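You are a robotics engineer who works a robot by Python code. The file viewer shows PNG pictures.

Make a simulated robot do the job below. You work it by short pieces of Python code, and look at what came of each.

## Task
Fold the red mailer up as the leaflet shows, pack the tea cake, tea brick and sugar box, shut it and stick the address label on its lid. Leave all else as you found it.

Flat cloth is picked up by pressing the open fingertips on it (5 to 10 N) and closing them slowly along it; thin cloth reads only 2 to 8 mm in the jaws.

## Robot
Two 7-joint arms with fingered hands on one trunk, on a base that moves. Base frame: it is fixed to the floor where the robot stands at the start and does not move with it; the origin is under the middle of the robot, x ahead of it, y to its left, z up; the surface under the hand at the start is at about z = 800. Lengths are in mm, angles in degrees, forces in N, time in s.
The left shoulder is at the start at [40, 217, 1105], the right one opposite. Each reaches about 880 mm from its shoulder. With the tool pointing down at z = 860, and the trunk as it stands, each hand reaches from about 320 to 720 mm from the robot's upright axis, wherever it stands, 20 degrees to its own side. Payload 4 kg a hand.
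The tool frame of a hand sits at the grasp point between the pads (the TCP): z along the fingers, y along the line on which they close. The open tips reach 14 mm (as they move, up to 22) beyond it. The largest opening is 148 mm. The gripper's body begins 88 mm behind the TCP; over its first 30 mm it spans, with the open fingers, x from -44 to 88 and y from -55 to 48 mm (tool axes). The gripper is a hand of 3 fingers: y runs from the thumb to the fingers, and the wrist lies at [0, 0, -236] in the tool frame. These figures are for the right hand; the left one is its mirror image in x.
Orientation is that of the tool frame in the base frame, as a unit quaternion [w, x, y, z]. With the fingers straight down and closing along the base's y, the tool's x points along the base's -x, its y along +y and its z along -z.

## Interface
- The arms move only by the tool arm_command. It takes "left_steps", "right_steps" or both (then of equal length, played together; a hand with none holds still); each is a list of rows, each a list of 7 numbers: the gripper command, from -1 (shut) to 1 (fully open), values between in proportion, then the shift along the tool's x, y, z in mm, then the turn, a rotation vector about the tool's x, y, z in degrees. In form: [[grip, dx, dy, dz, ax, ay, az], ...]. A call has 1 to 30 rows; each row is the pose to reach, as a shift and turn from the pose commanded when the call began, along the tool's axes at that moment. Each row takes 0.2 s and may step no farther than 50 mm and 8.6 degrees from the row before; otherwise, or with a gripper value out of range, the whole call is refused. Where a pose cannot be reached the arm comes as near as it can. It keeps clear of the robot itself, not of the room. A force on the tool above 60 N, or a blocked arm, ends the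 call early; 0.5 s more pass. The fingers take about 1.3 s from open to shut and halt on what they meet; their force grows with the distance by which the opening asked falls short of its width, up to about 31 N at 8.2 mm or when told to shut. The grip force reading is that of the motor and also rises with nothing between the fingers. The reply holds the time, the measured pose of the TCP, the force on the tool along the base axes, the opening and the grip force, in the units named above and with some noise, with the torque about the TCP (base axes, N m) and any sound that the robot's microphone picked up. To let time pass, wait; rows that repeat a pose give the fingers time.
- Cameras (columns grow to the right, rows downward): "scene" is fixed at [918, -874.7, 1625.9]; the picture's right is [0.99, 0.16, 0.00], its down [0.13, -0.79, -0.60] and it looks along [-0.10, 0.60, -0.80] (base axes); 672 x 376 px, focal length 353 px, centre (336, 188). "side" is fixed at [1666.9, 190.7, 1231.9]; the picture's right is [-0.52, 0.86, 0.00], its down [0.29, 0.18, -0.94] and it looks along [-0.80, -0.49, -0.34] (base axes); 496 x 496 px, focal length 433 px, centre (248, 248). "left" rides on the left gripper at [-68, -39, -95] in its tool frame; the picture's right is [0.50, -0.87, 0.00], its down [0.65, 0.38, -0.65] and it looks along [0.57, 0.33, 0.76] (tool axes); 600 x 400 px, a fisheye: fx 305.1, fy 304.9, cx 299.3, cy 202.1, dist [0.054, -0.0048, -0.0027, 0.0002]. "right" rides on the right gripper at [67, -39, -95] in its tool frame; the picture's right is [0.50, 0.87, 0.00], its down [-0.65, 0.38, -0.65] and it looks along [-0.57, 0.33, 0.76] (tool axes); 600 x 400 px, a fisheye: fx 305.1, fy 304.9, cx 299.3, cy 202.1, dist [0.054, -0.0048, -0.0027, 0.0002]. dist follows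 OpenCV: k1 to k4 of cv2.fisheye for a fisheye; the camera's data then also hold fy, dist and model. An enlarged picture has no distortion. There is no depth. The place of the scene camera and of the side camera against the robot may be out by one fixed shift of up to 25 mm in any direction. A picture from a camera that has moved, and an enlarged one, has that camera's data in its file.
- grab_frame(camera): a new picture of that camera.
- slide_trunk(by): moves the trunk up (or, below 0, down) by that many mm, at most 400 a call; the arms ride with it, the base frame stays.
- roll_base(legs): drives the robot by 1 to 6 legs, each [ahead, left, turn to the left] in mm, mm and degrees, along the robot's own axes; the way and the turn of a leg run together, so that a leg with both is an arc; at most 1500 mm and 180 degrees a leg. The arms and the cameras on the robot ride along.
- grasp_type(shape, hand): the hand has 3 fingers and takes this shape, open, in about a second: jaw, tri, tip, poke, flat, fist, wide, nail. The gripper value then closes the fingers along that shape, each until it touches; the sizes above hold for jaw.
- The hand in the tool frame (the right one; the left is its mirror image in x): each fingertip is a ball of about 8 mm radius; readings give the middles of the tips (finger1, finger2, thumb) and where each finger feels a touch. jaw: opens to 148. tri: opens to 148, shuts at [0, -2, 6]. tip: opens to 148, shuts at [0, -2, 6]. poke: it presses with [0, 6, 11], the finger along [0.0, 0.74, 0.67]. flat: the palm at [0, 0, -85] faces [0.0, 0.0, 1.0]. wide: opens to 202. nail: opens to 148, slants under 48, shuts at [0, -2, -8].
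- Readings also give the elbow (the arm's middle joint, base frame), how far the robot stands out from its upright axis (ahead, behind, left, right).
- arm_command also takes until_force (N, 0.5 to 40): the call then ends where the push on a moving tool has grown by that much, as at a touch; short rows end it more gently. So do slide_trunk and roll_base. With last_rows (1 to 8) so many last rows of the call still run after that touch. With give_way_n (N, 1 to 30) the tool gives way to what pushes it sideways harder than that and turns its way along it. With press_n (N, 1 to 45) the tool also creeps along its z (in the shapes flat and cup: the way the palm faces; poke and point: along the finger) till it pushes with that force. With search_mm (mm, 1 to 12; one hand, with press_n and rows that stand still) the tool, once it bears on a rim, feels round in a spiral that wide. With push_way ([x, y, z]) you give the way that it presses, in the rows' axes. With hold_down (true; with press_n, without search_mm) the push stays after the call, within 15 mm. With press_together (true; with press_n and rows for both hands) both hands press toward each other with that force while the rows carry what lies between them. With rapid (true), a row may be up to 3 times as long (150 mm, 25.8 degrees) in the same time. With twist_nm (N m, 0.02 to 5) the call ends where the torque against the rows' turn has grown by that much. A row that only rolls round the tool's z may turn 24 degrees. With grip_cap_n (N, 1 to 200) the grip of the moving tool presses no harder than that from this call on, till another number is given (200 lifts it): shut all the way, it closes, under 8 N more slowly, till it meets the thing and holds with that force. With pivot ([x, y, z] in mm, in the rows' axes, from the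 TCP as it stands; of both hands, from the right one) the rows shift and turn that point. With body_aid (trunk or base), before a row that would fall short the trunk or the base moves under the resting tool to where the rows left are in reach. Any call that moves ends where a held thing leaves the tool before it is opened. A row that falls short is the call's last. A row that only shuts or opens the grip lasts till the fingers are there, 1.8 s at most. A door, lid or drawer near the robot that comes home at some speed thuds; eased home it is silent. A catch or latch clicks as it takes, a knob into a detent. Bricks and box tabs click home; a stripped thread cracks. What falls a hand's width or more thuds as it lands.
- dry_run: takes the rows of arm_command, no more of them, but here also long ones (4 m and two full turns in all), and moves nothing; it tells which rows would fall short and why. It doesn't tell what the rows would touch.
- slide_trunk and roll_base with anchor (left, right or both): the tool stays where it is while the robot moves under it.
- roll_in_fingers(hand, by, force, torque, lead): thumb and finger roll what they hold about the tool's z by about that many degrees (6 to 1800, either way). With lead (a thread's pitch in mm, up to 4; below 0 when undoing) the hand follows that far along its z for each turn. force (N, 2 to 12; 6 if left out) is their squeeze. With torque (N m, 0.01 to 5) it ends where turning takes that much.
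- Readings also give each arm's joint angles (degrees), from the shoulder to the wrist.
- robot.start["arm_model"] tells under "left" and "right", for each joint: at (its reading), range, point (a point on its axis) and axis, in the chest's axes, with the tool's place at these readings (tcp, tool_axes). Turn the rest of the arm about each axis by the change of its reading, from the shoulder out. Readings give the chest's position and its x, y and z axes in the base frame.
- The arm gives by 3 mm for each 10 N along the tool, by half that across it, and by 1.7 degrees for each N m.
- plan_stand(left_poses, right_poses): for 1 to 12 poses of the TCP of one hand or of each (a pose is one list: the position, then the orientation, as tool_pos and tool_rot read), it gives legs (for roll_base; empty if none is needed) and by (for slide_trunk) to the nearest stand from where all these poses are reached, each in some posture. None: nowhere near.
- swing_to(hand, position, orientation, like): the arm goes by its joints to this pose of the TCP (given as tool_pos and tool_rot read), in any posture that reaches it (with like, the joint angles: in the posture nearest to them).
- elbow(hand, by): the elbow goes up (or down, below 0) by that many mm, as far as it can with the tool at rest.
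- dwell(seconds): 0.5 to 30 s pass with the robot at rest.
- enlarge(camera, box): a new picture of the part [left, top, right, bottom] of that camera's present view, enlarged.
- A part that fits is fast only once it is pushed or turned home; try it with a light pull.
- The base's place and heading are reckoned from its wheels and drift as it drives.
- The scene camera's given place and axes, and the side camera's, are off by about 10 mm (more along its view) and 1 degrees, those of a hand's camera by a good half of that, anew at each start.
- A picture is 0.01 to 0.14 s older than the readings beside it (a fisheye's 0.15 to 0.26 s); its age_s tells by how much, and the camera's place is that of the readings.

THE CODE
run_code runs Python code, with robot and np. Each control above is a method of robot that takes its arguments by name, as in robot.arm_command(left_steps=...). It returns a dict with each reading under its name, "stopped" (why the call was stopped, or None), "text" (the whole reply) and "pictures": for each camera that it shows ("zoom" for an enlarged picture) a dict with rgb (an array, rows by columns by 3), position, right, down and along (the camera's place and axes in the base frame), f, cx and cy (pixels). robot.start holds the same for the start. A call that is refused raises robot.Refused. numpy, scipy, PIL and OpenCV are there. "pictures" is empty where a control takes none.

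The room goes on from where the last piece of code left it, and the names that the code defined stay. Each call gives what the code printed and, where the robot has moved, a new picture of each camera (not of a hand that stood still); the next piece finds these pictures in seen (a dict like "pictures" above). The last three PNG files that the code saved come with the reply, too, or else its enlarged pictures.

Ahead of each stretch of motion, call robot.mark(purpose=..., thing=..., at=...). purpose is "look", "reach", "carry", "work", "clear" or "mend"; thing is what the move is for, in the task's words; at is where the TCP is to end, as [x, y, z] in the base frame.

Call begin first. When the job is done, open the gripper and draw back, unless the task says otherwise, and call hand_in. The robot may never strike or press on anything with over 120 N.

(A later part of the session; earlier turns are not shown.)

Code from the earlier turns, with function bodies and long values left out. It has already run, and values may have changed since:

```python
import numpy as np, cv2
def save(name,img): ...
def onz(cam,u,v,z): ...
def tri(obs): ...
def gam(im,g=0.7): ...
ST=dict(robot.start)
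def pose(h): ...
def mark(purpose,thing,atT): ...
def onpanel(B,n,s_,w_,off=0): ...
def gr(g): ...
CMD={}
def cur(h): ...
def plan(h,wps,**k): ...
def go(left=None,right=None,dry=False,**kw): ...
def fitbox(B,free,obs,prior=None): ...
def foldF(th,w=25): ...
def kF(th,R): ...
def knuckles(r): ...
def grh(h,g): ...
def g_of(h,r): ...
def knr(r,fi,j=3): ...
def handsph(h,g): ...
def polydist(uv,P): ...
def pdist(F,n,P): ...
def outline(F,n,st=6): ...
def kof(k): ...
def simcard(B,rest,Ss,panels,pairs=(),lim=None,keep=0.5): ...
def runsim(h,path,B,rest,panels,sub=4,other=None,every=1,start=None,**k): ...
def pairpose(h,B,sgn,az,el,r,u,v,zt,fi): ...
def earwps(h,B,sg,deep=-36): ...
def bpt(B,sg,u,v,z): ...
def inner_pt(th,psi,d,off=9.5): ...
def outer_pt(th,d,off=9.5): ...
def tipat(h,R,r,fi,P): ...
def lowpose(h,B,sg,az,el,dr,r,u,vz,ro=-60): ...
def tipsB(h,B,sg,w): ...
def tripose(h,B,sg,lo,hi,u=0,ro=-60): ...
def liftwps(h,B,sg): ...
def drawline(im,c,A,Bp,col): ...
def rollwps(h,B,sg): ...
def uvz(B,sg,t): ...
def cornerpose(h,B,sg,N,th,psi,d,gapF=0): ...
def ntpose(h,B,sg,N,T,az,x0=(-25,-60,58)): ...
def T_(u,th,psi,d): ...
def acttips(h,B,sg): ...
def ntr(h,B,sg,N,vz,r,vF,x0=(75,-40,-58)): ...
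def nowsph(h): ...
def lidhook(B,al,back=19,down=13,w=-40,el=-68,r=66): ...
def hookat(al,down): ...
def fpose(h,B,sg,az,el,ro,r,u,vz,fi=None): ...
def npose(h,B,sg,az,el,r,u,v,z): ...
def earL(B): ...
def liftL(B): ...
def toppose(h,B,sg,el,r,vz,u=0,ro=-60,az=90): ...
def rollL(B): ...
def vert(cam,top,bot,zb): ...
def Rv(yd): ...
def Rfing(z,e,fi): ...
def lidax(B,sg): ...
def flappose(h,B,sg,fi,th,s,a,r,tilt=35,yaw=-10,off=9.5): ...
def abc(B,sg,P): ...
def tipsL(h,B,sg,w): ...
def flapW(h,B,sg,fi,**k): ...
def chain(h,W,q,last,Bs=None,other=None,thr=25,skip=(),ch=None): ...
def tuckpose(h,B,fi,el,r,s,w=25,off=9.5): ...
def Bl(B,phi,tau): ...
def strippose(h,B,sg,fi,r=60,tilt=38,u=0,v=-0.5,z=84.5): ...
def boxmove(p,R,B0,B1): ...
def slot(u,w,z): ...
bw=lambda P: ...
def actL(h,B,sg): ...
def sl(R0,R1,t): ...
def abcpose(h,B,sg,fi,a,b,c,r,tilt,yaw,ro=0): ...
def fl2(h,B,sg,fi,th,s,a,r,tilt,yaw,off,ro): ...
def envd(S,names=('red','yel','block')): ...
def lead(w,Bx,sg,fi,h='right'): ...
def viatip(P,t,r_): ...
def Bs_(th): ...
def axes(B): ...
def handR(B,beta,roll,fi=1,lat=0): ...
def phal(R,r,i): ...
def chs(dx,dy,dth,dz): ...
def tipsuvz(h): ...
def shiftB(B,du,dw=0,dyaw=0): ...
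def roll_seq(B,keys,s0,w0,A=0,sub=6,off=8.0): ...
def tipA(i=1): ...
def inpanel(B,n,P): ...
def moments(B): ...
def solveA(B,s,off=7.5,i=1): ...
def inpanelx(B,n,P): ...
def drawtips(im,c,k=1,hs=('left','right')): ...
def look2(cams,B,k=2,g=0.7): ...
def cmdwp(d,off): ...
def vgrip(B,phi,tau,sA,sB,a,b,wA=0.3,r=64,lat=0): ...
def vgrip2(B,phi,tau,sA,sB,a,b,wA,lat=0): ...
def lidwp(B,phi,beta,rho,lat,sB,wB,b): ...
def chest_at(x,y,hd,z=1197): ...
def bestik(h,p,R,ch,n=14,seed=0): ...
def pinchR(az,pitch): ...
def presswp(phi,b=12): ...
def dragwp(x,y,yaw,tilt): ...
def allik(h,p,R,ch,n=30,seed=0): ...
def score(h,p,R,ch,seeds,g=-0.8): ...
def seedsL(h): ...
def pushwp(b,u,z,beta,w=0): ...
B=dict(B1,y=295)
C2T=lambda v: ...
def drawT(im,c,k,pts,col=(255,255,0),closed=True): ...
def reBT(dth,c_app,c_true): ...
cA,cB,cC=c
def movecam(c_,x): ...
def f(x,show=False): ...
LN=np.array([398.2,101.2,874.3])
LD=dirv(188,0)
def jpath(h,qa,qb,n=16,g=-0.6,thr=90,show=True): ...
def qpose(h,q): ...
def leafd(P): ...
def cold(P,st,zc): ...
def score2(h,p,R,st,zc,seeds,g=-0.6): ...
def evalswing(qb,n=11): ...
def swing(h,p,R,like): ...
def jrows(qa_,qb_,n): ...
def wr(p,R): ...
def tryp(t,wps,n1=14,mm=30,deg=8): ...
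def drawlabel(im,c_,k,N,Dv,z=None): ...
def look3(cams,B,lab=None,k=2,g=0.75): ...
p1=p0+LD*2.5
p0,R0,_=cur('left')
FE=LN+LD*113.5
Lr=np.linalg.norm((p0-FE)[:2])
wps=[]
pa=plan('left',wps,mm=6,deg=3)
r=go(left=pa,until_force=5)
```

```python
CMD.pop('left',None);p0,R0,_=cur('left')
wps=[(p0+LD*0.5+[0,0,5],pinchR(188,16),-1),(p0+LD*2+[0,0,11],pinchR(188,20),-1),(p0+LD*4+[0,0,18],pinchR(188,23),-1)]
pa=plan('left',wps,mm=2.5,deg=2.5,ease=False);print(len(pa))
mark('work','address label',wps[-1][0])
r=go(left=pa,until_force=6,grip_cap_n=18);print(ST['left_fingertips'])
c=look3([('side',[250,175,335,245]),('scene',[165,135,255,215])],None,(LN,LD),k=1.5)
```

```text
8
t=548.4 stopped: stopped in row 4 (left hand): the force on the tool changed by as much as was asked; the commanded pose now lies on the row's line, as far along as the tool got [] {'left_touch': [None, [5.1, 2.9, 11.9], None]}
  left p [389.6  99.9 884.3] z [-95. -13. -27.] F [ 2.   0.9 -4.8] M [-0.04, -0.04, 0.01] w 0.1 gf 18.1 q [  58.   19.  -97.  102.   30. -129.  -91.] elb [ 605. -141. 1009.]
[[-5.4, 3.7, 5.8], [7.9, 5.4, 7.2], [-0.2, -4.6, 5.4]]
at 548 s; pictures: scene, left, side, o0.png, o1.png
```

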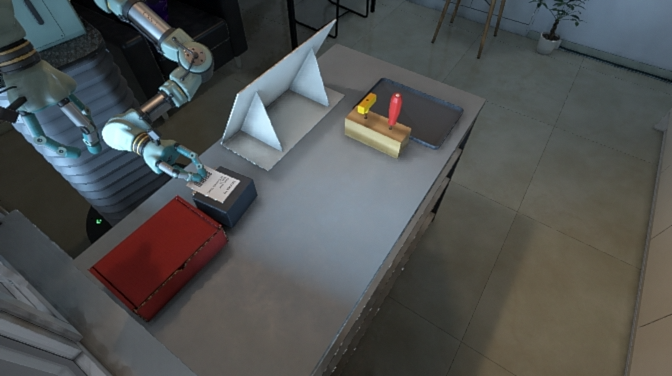

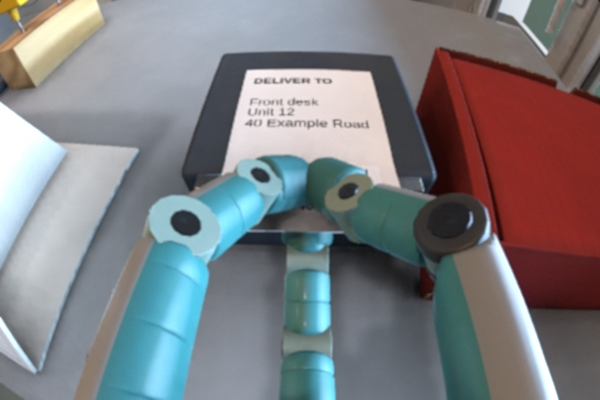

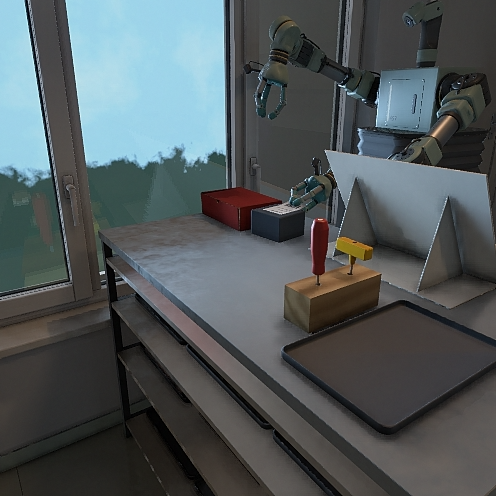

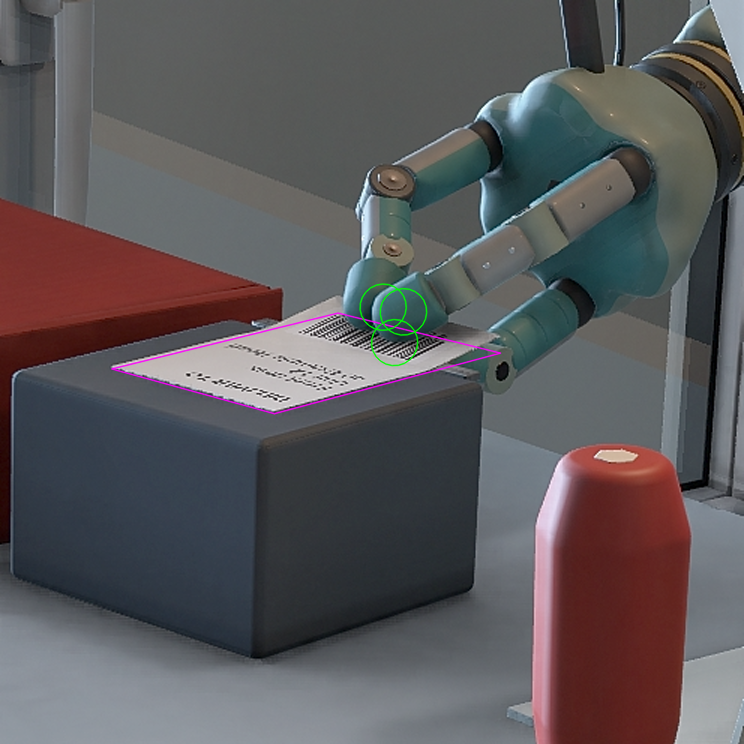

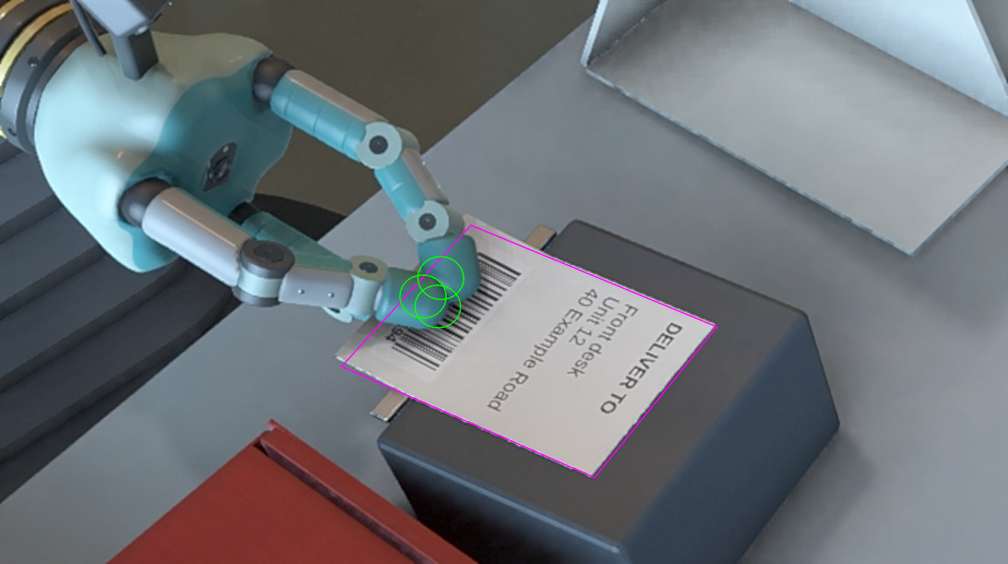

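```python
CMD.pop('left',None);p0,R0,_=cur('left')
wps=[(p0-LD*1+[0,0,-2.5],pinchR(188,14),-1),(p0-LD*5+[0,0,-3],pinchR(188,13),-1),(p0-LD*10+[0,0,-1.5],pinchR(188,13),-1)]
pa=plan('left',wps,mm=2,deg=2.5,ease=False);print(len(pa))
mark('mend','address label',wps[-1][0])
r=go(left=pa,until_force=7);print(ST['left_fingertips'])
c=look3([('side',[250,175,335,245]),('scene',[165,135,255,215]),('left',[150,20,450,300])],None,(LN,LD),k=1.4)
```

```text
6
t=549.9 stopped: stopped in row 5 (left hand): the force on the tool changed by as much as was asked; the commanded pose now lies on the row's line, as far along as the tool got [] {'left_touch': [None, [2.1, 0.9, 5.6], None]}
  left p [391.2  99.8 882.4] z [-97. -14. -22.] F [ 2.1 -0.3  1. ] M [-0.03, 0.01, 0.01] w 0.1 gf 18.1 q [  57.   18.  -98.  101.   27. -130.  -89.] elb [ 611. -139. 1002.]
[[-4.5, 3.0, 6.0], [7.2, 3.9, 6.9], [-0.1, -5.5, 4.4]]
at 550 s; pictures: scene, left, side, o0.png, o1.png, o2.png
```

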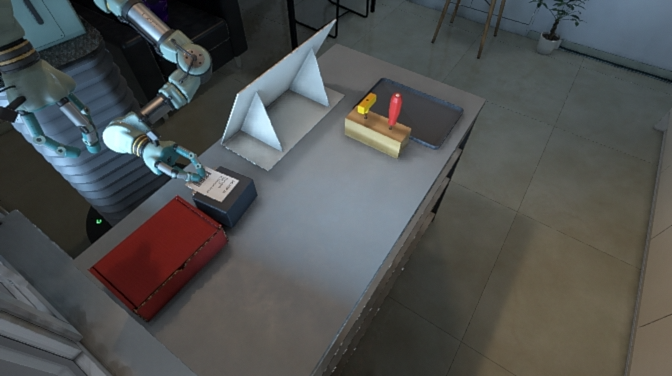

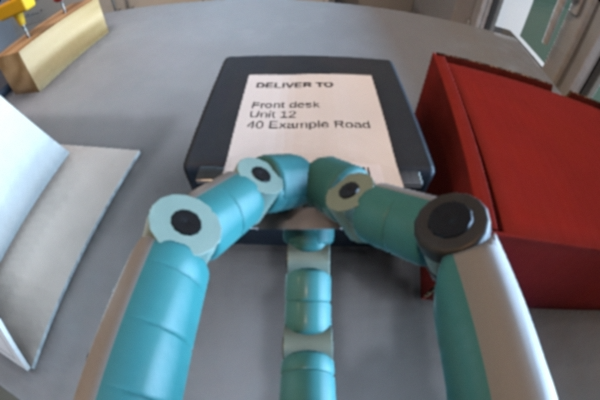

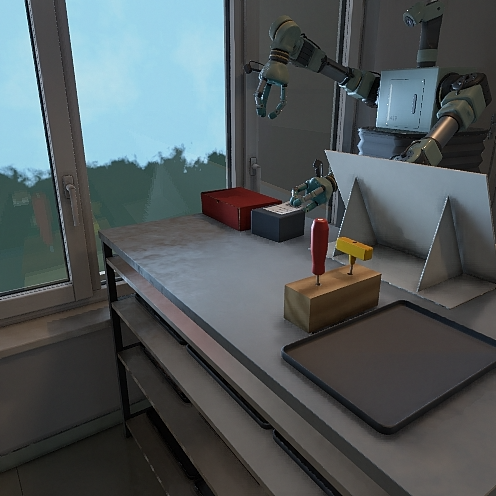

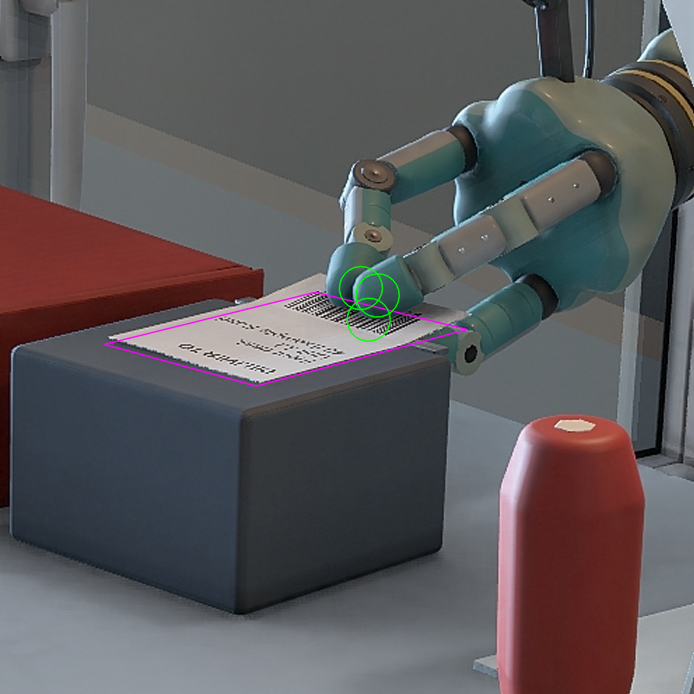

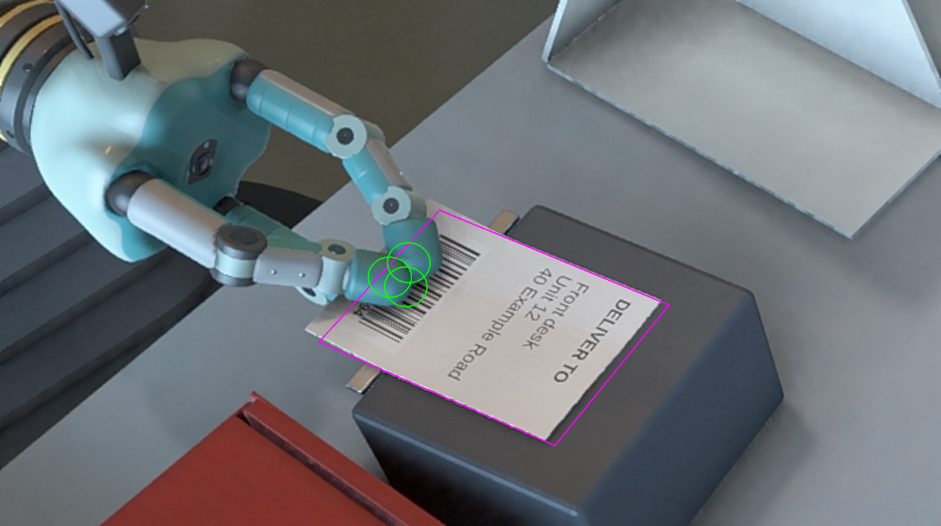

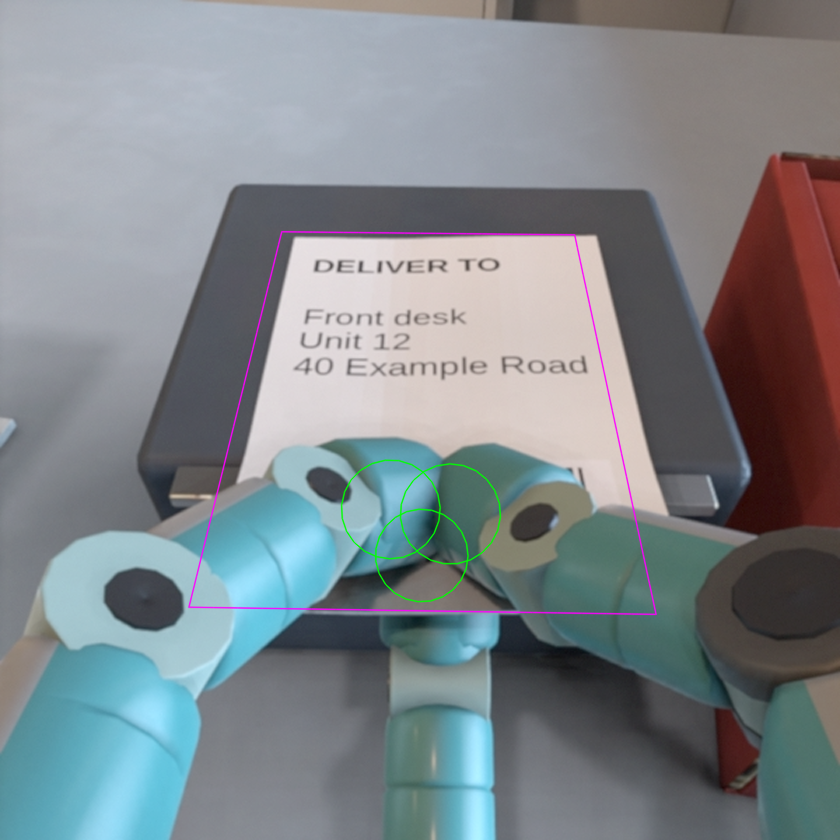

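```python
CMD.pop('left',None);p0,R0,_=cur('left')
wps=[(p0-LD*7+[0,0,0.5],pinchR(188,13),-1),(p0-LD*14+[0,0,8],pinchR(188,13),-1),(p0-LD*17+[0,0,30],pinchR(188,12),-1),(p0-LD*17+[0,0,62],pinchR(188,10),-1)]
pa=plan('left',wps,mm=5,deg=2.5);print(len(pa));go(left=pa,dry=True)
mark('carry','address label',wps[-1][0])
r=go(left=pa,until_force=6);print(ST['left_fingertips'])
c=look3([('side',[245,160,345,245]),('scene',[140,110,260,215]),('left',[130,0,470,300])],None,None,k=1.5)
```

```text
16
every row is in reach
left fingertips at the last pose, as now bent (base frame): [[466.0, -338.0, 944.0], [464.0, -343.0, 933.0], [462.0, -348.0, 945.0]]
t=551.1 stopped: stopped in row 3 (left hand): the force on the tool changed by as much as was asked; the commanded pose now lies on the row's line, as far along as the tool got [] {'left_touch': [None, [3.3, 1.2, 5.7], None]}
  left p [392.   99.5 882.5] z [-97. -14. -22.] F [2.3 0.3 0.6] M [-0.03, 0.03, 0.0] w 0.1 gf 18.2 q [  56.   18.  -97.  101.   27. -130.  -89.] elb [ 610. -138. 1001.]
[[-4.5, 3.0, 6.0], [6.0, 4.3, 5.8], [-0.1, -5.5, 4.4]]
at 551 s; pictures: scene, side, o0.png, o1.png, o2.png
```

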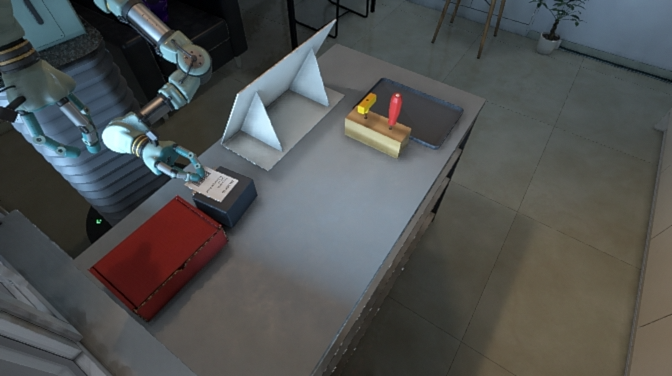

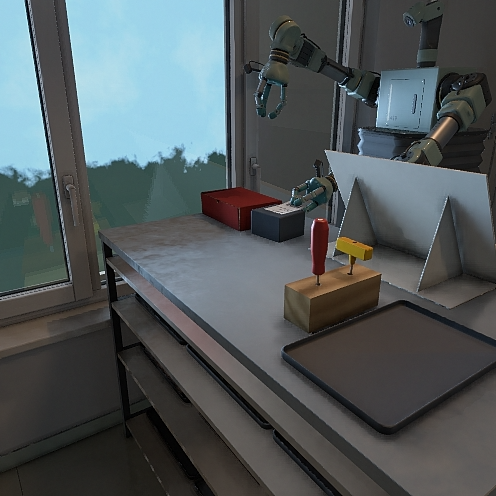

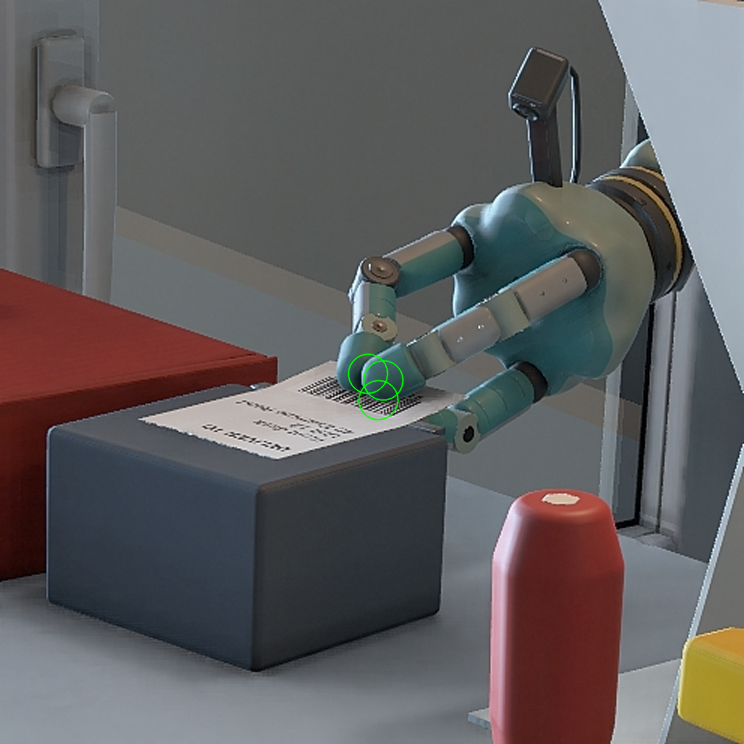

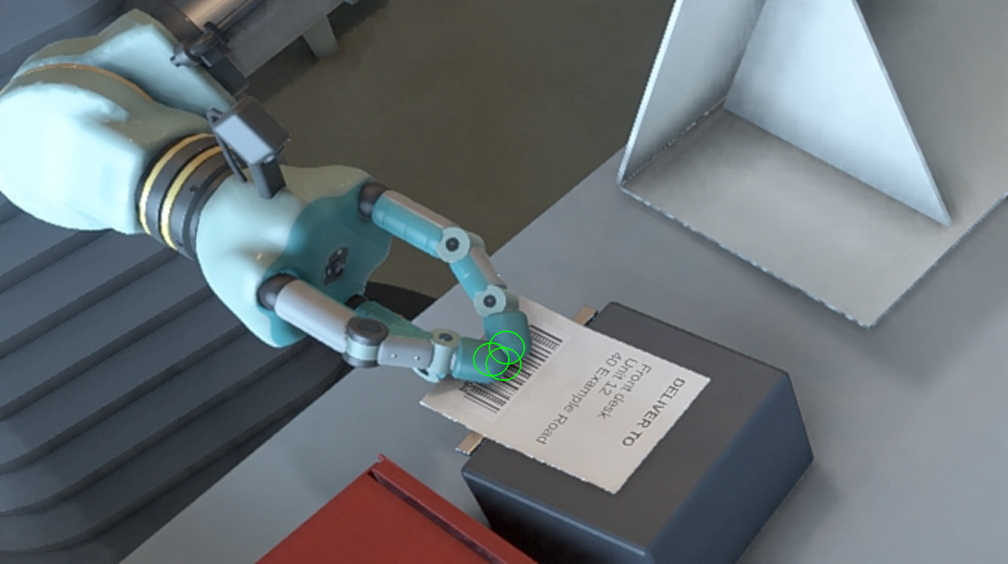

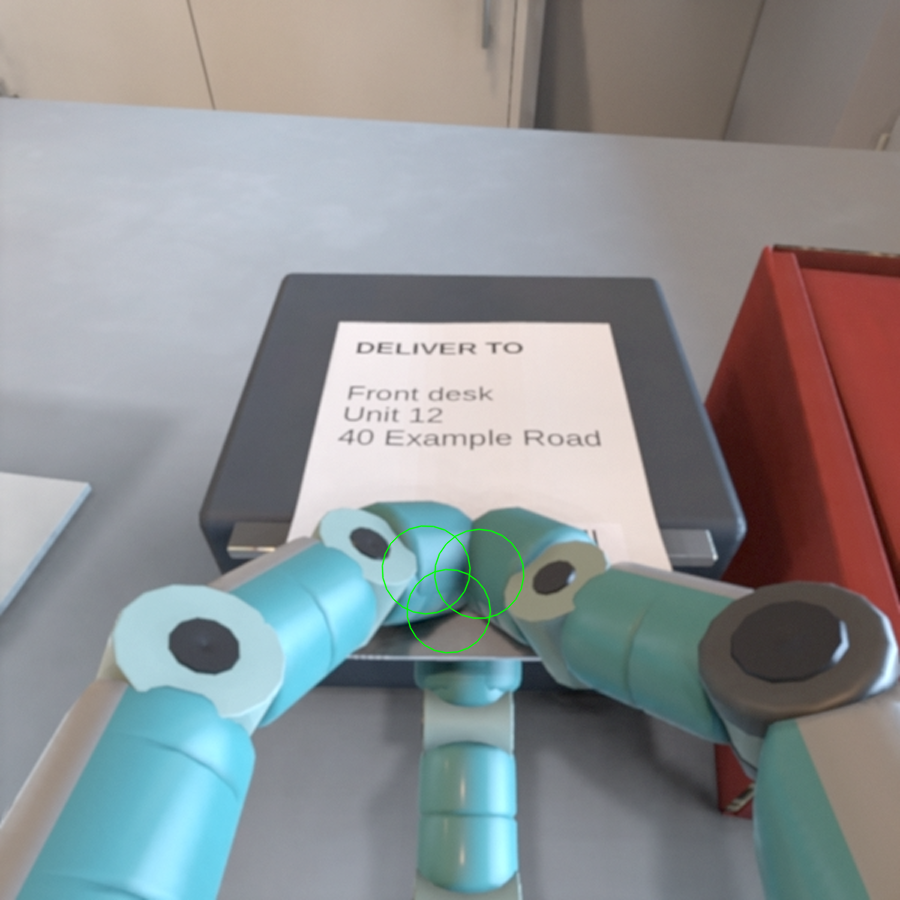

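```python
CMD.pop('left',None);p0,R0,_=cur('left')
wps=[(p0-LD*1.5+[0,0,2],pinchR(188,19),-1),(p0-LD*1.5+[0,0,7],pinchR(188,24),-1),(p0-LD*0.5+[0,0,14],pinchR(188,27),-1),(p0+LD*2+[0,0,24],pinchR(188,28),-1)]
pa=plan('left',wps,mm=3,deg=3,ease=False);print(len(pa))
mark('work','address label',wps[-1][0])
r=go(left=pa,until_force=8);print(ST['left_fingertips'])
c=look3([('side',[245,160,345,245]),('scene',[150,125,260,215]),('left',[130,0,470,300])],None,None,k=1.5)
```

```text
10
t=553.7 stopped: None [] {'left_touch': [None, [3.4, 0.8, 5.7], None]}
  left p [389.5 100.3 905.9] z [-88. -12. -47.] F [-0.5  0.7  0.5] M [0.0, -0.01, 0.04] w 0.1 gf 12.8 q [  60.   21.  -87.  108.   46. -129.  -97.] elb [ 594. -151. 1027.]
[[-4.5, 3.0, 6.0], [6.0, 4.3, 5.8], [-0.1, -5.5, 4.4]]
at 554 s; pictures: scene, left, side, o0.png, o1.png, o2.png
```

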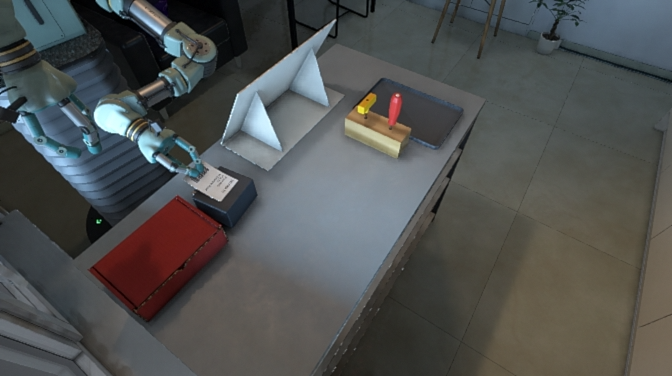

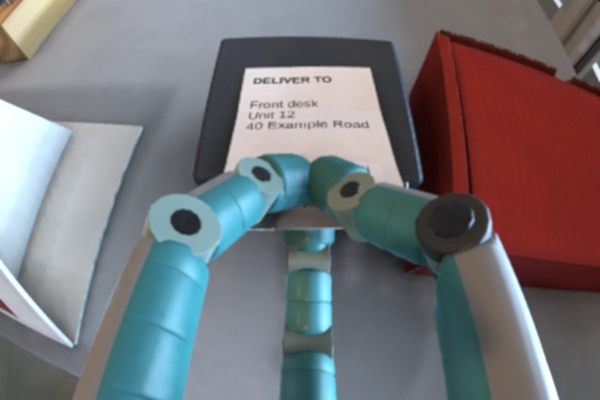

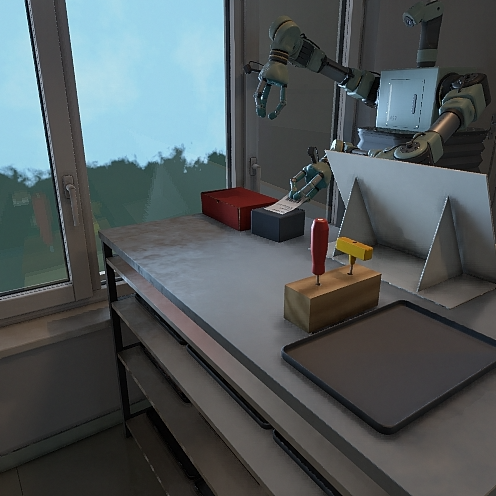

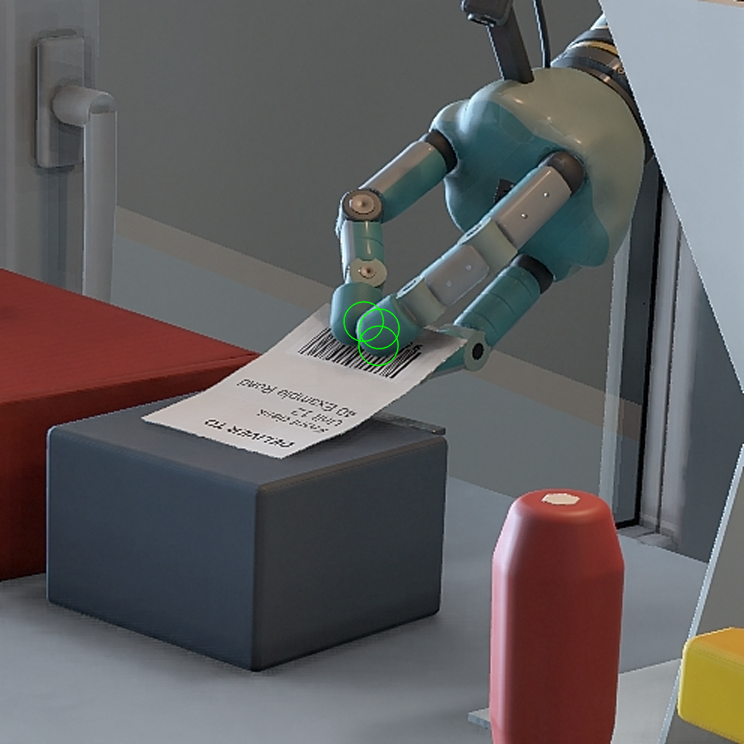

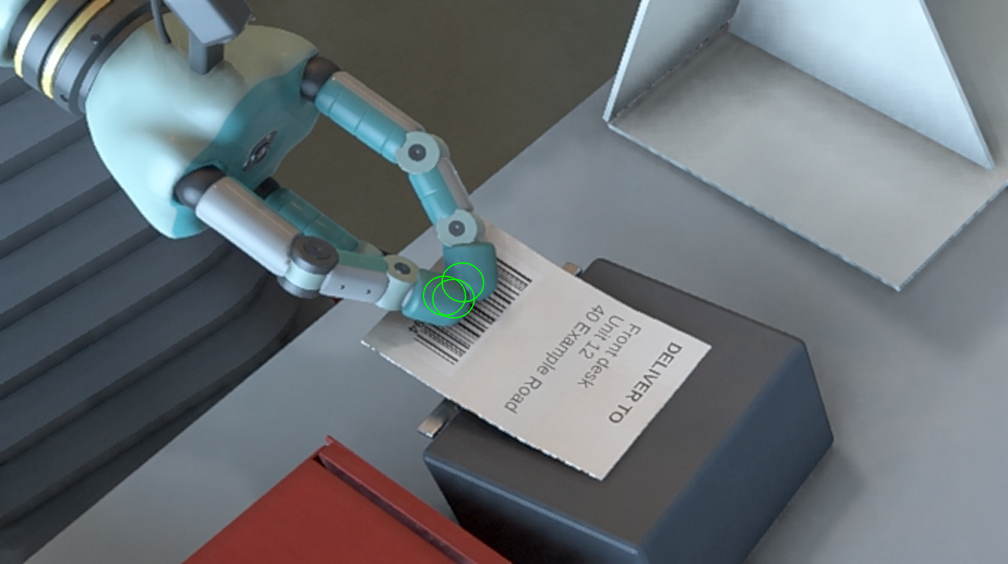

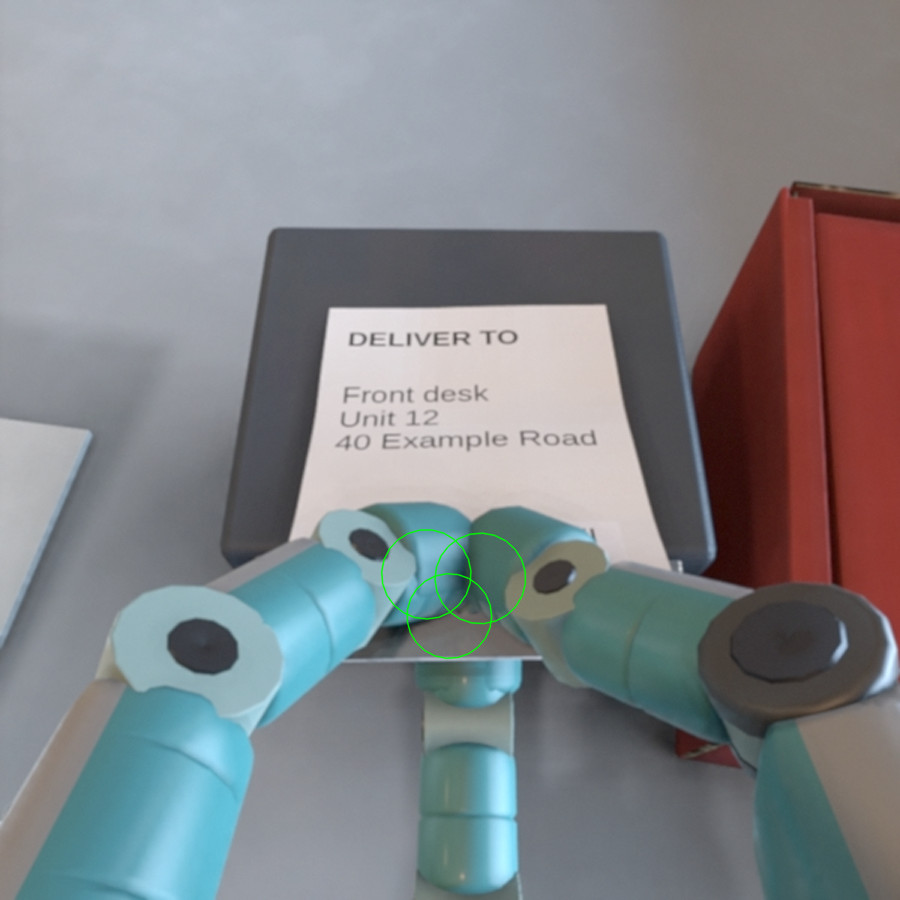

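```python
p0,R0,_=cur('left')
wps=[(p0+LD*4+[0,0,16],pinchR(188,26),-1),(p0+LD*8+[0,0,34],pinchR(188,22),-1),(p0+LD*10+[0,0,52],pinchR(188,18),-1)]
pa=plan('left',wps,mm=5,deg=3);print(len(pa))
mark('work','address label',wps[-1][0])
r=go(left=pa,until_force=6);print(ST['left_fingertips'])
c=look3([('side',[235,145,345,245]),('scene',[140,105,260,215]),('left',[130,0,470,300])],None,None,k=1.6)
```

```text
12
t=556.6 stopped: None [] {'left_touch': [None, [3.6, 1.2, 5.9], None]}
  left p [381.5  97.2 956.2] z [-94. -13. -31.] F [-1.2  0.2  0.5] M [0.01, 0.01, -0.01] w 0.1 gf 12.2 q [  62.   21.  -87.  111.   41. -136.  -96.] elb [ 591. -153. 1037.]
[[-4.5, 3.0, 6.0], [6.0, 4.3, 5.8], [-0.1, -5.5, 4.4]]
at 557 s; pictures: scene, left, side, o0.png, o1.png, o2.png
```

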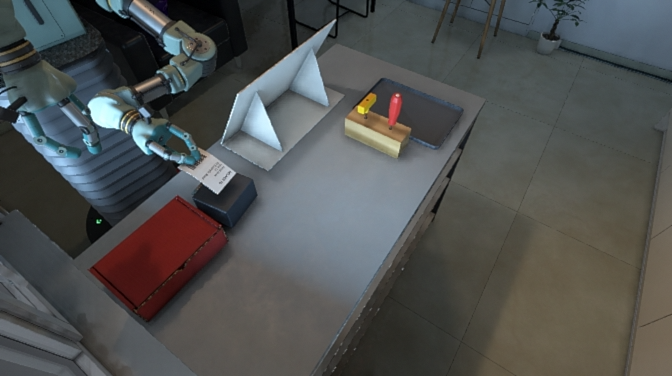

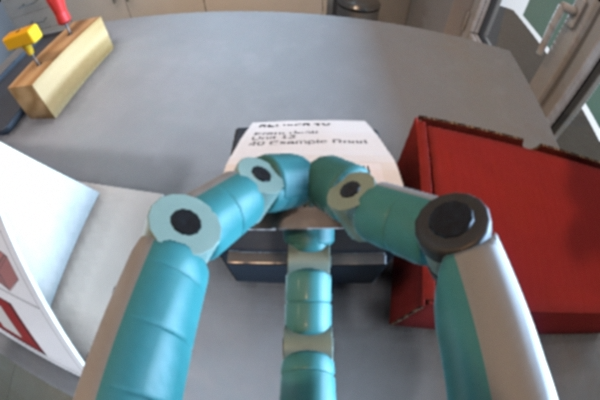

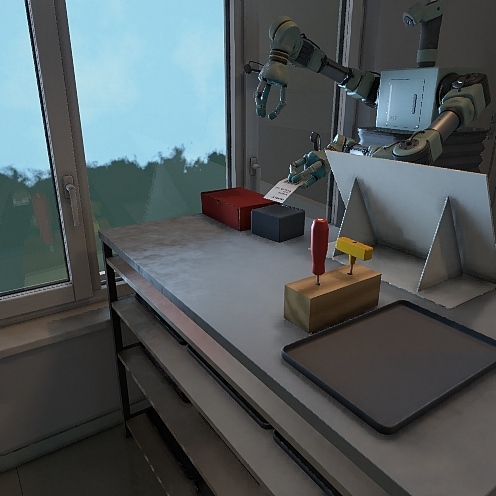

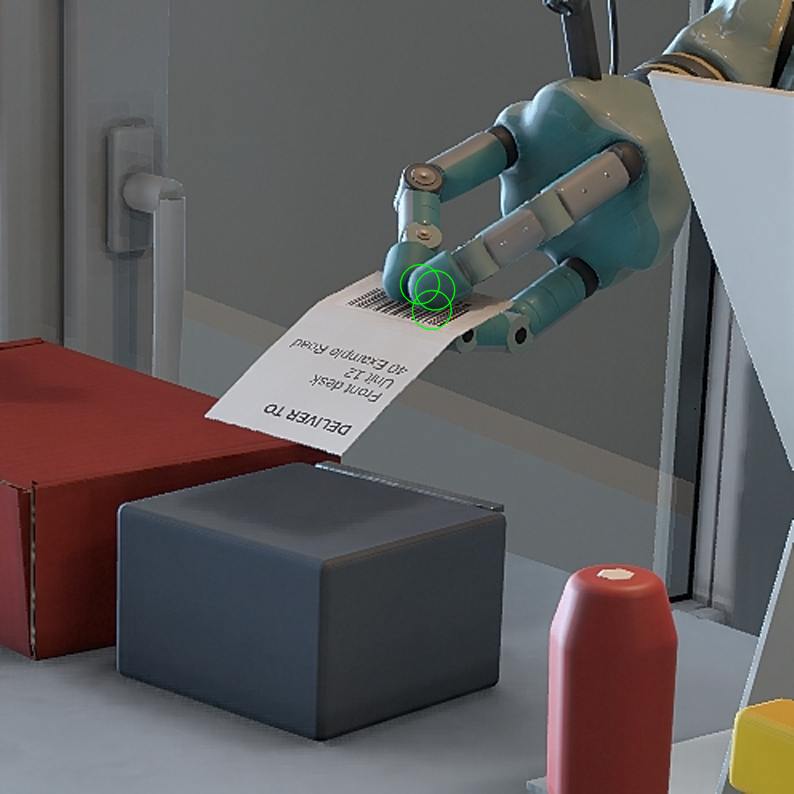

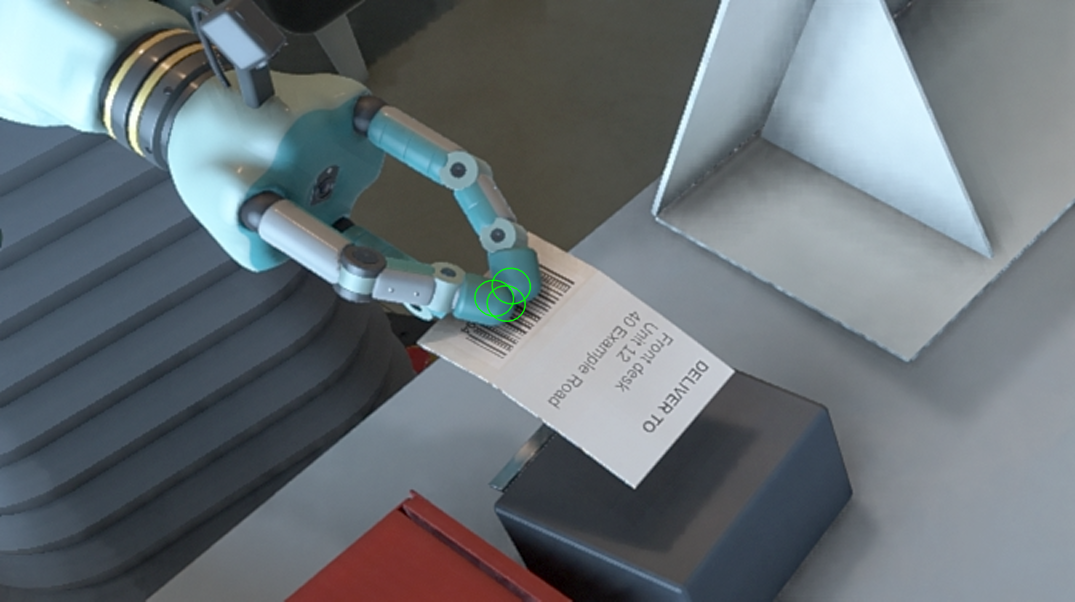

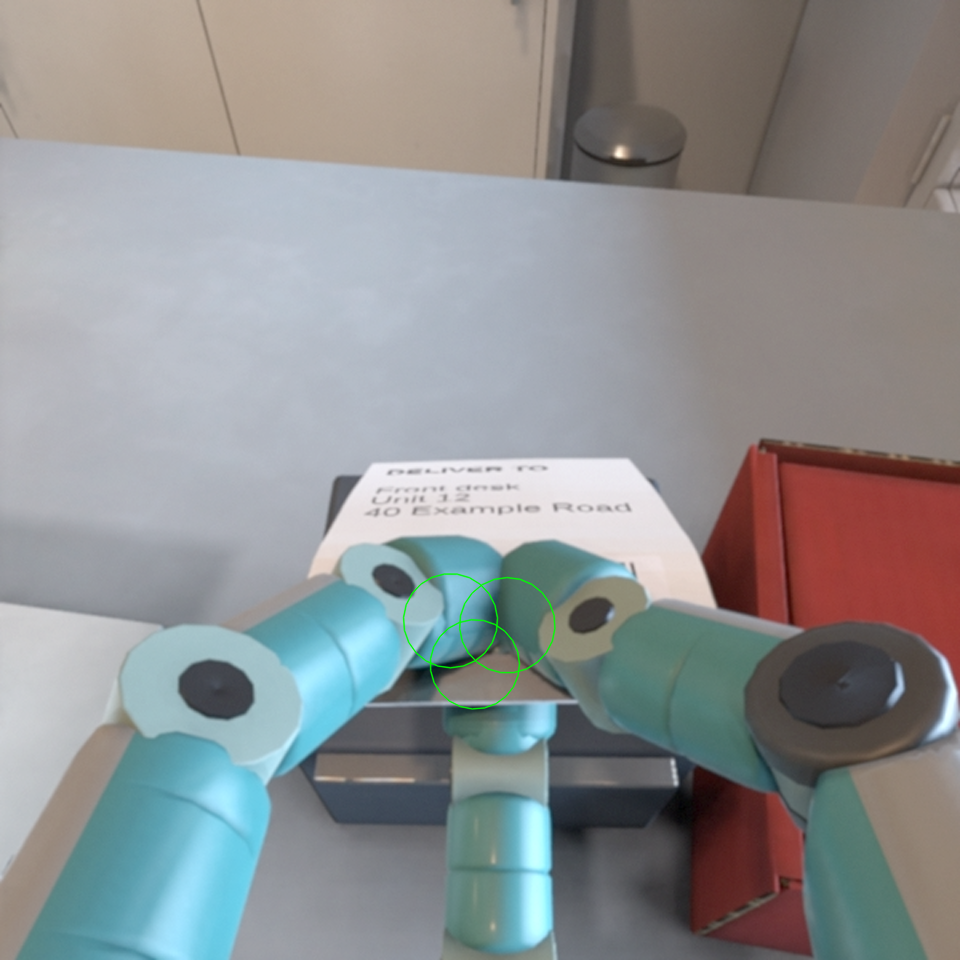

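```python
cs,cc,cl=c;k=1.6
LC={}
for n,a,b_ in(('farL',(205,418),(636,488)),('farR',(341,457),(736,370)),('nearR',(515,301),(529,233)),('nearL',(382,270),(419,345))):
    LC[n],res=tri([(cs,a[0]/k,a[1]/k),(cc,b_[0]/k,b_[1]/k)]);print(n,LC[n].round(1),res.round(1))
p,R=pose('left');print('in tool',{n:(R.T@(v-p)).round(1) for n,v in LC.items()})
e=LC['farL']-LC['farR'];print('far edge az',np.degrees(np.arctan2(e[1],e[0]))+90,np.linalg.norm(e));e=LC['nearL']-LC['nearR'];print('near',np.degrees(np.arctan2(e[1],e[0]))+90)
# leaflet: rectify the top view
src=np.float32([(233,340),(617,617),(571,673),(241,459)])/1.5
H_=cv2.getPerspectiveTransform(src,np.float32([(100,100),(100+246*3,100),(100+246*3,100+159*3),(100,100+159*3)]))
save('a.png',cv2.warpPerspective(gam(cA['raw']['rgb'],0.8),H_,(940,680),flags=cv2.INTER_CUBIC))
print(cv2.perspectiveTransform(np.float32([[(419,491),(527,567),(503,617),(403,552)]])/1.5,H_).round()/3-100/3)
c2=look3([('scene',[80,185,240,330]),('side',[195,175,290,240])],B,None,k=2)
```

```text
farL [283.4 123.5 909.1] [0.2 0.2]
farR [294.1  48.3 907.3] [0.6 0.6]
nearR [394.8  63.3 954.5] [0.1 0.1]
nearL [385.  137.2 955.7] [1. 1.]
in tool {'farL': array([ 33.7, -26.5, 103.5]), 'farR': array([ -2.8,  40.1, 104. ]), 'nearR': array([-14.1,  32.8,  -7.4]), 'nearL': array([ 22.4, -32.2,  -8.5])}
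far edge az 188.13470224417574 75.9515505888762
near 187.53573188059335
[[[104.3  22.7]
  [179.3  22. ]
  [181.  135.3]
  [104.3 136.7]]]
at 557 s; pictures: a.png, o0.png, o1.png
```

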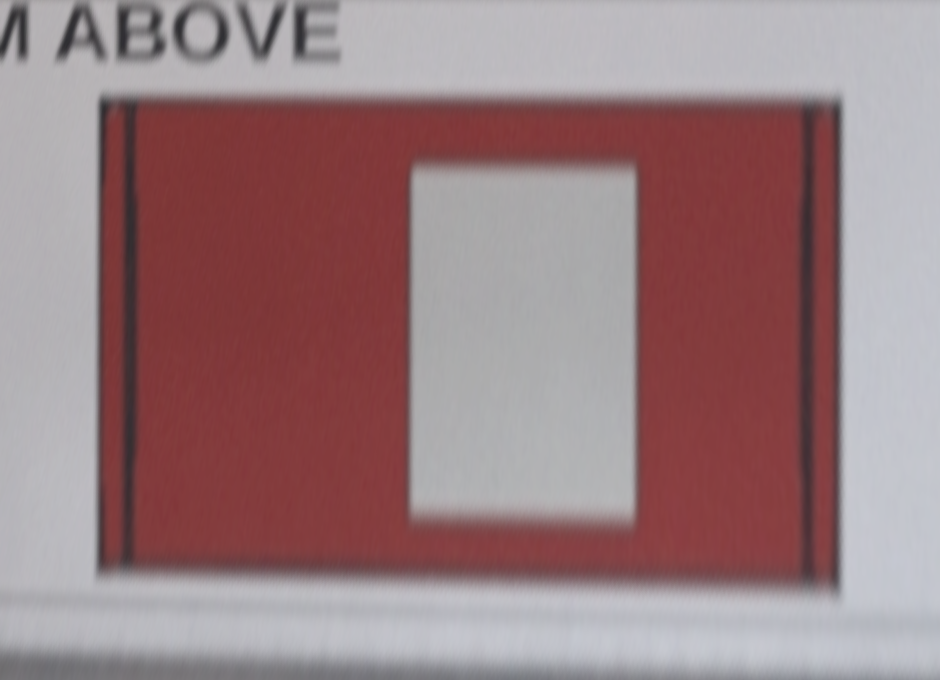

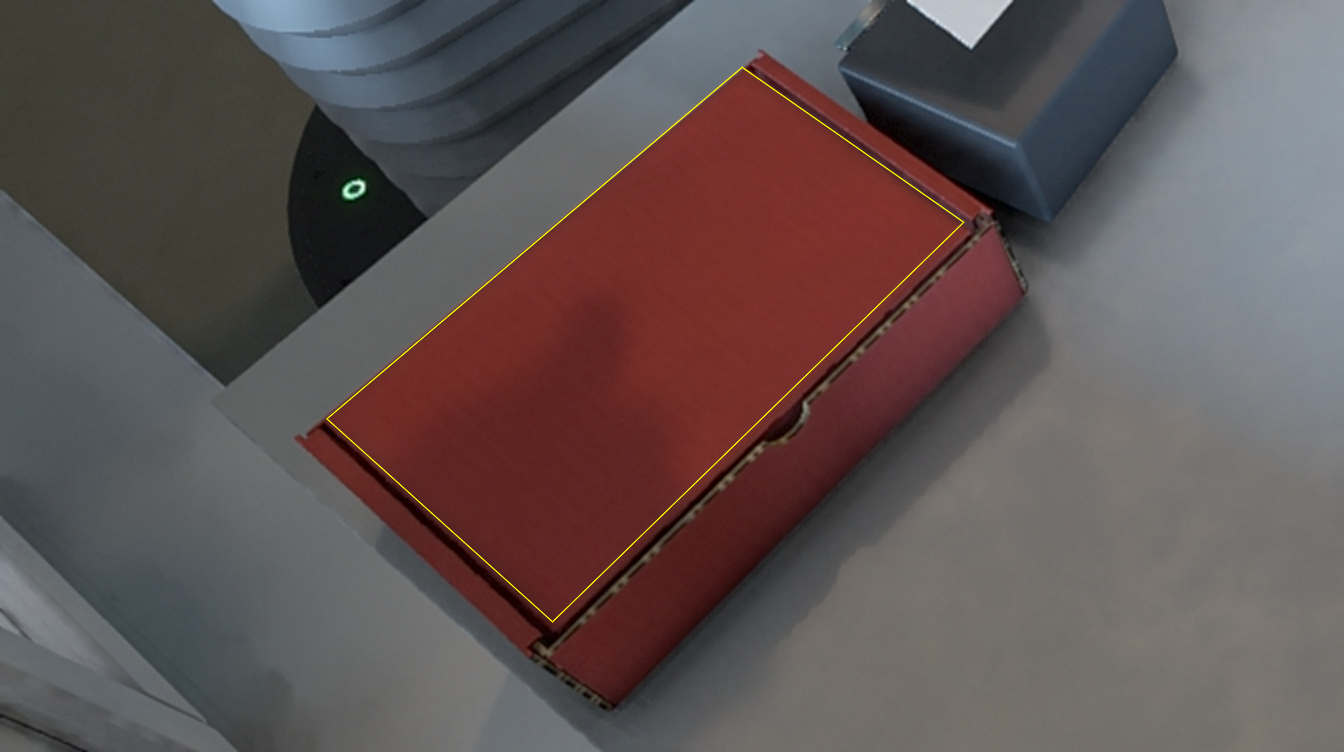

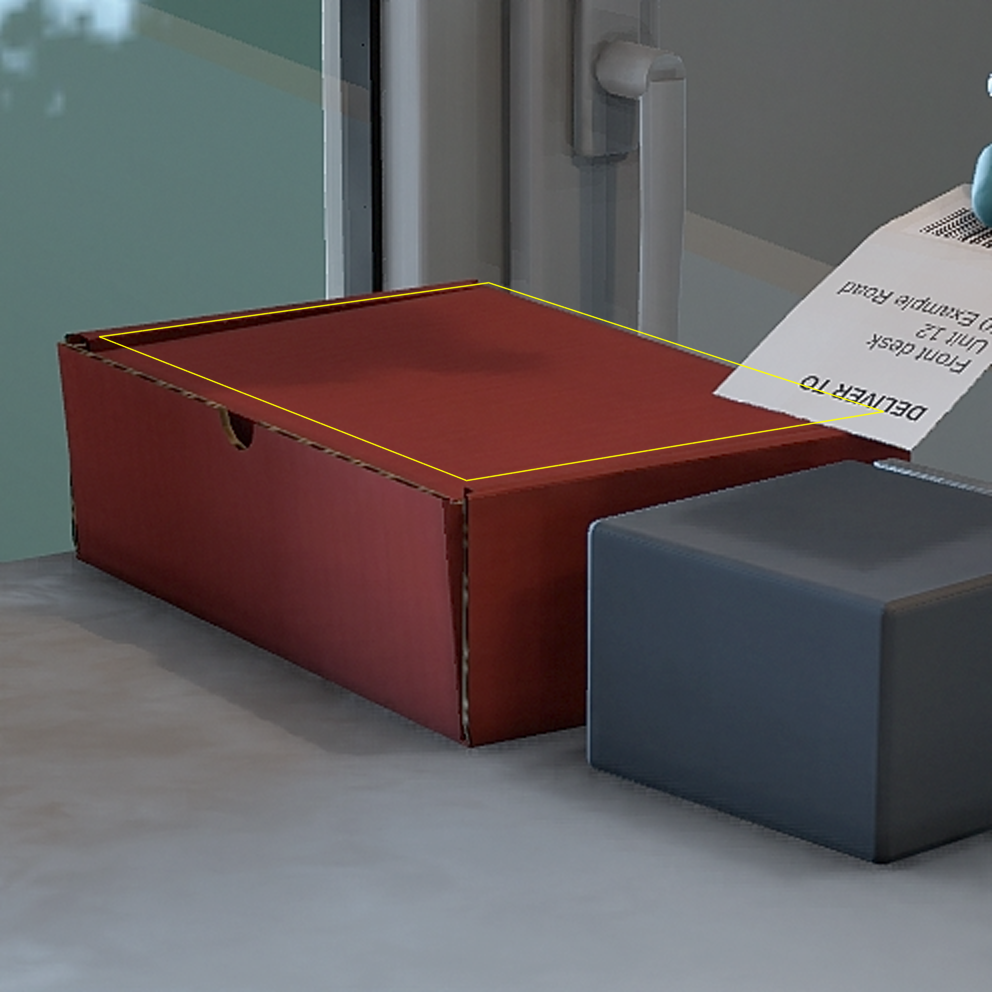

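```python
cc2,cs2=c2;k=2
obs=[(cc2,762/k,51/k,'sidep',76,-78),(cc2,992/k,212/k,'sidep',76,78),(cc2,297/k,437/k,'sidem',76,-78),(cc2,530/k,655/k,'sidem',76,78),
(cc2,745/k,69/k,'lid',0,111.3,-1),(cc2,326/k,421/k,'lid',0,-111.3,-1),(cc2,551/k,632/k,'lid',152,-111.3,-1),(cc2,970/k,233/k,'lid',152,111.3,-1),
(cs2,467/k,489/k,'sidep',76,78),(cs2,66/k,337/k,'sidem',76,78),(cs2,478/k,281/k,'sidem',76,-78),(cs2,470/k,746/k,'base',78.2,123,-1.5)]
B=fitbox(B,['x','y','yaw','lid'],obs);print('phi',180-B['rear']-B['lid']);U,W,Z=axes(B)
CT=np.array([B['x'],B['y'],0])+W*19+U*0.5;CT[2]=onpanel(B,'lid',76,19,-1.5)[2];print('label centre',CT, 'far',CT-U*56.8,'near',CT+U*56.8)
for n,(x,y) in {'RR':(762,51),'FR':(992,212),'RL':(297,437),'FL':(530,655)}.items():print(n,onz(cc2,x/k,y/k,877.5).round(1))
```

```text
{'x': np.float64(314.9), 'y': np.float64(295.6), 'yaw': np.float64(178.4), 'lid': np.float64(93.3)} res [1.8 2.5 2.5 1.5 0.8 1.7 1.9 1.4 0.9 2.4 2.3 1.2]
phi -2.786374664626024
label centre [314.8 276.6 874.3] far [258.1 278.2 874.3] near [371.6 275.1 874.3]
RR [391.1 170.2 877.5]
FR [232.6 173.8 877.5]
RL [398.6 416.9 877.5]
FL [240.  420.9 877.5]
at 557 s; pictures: none, as the robot has not moved
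```

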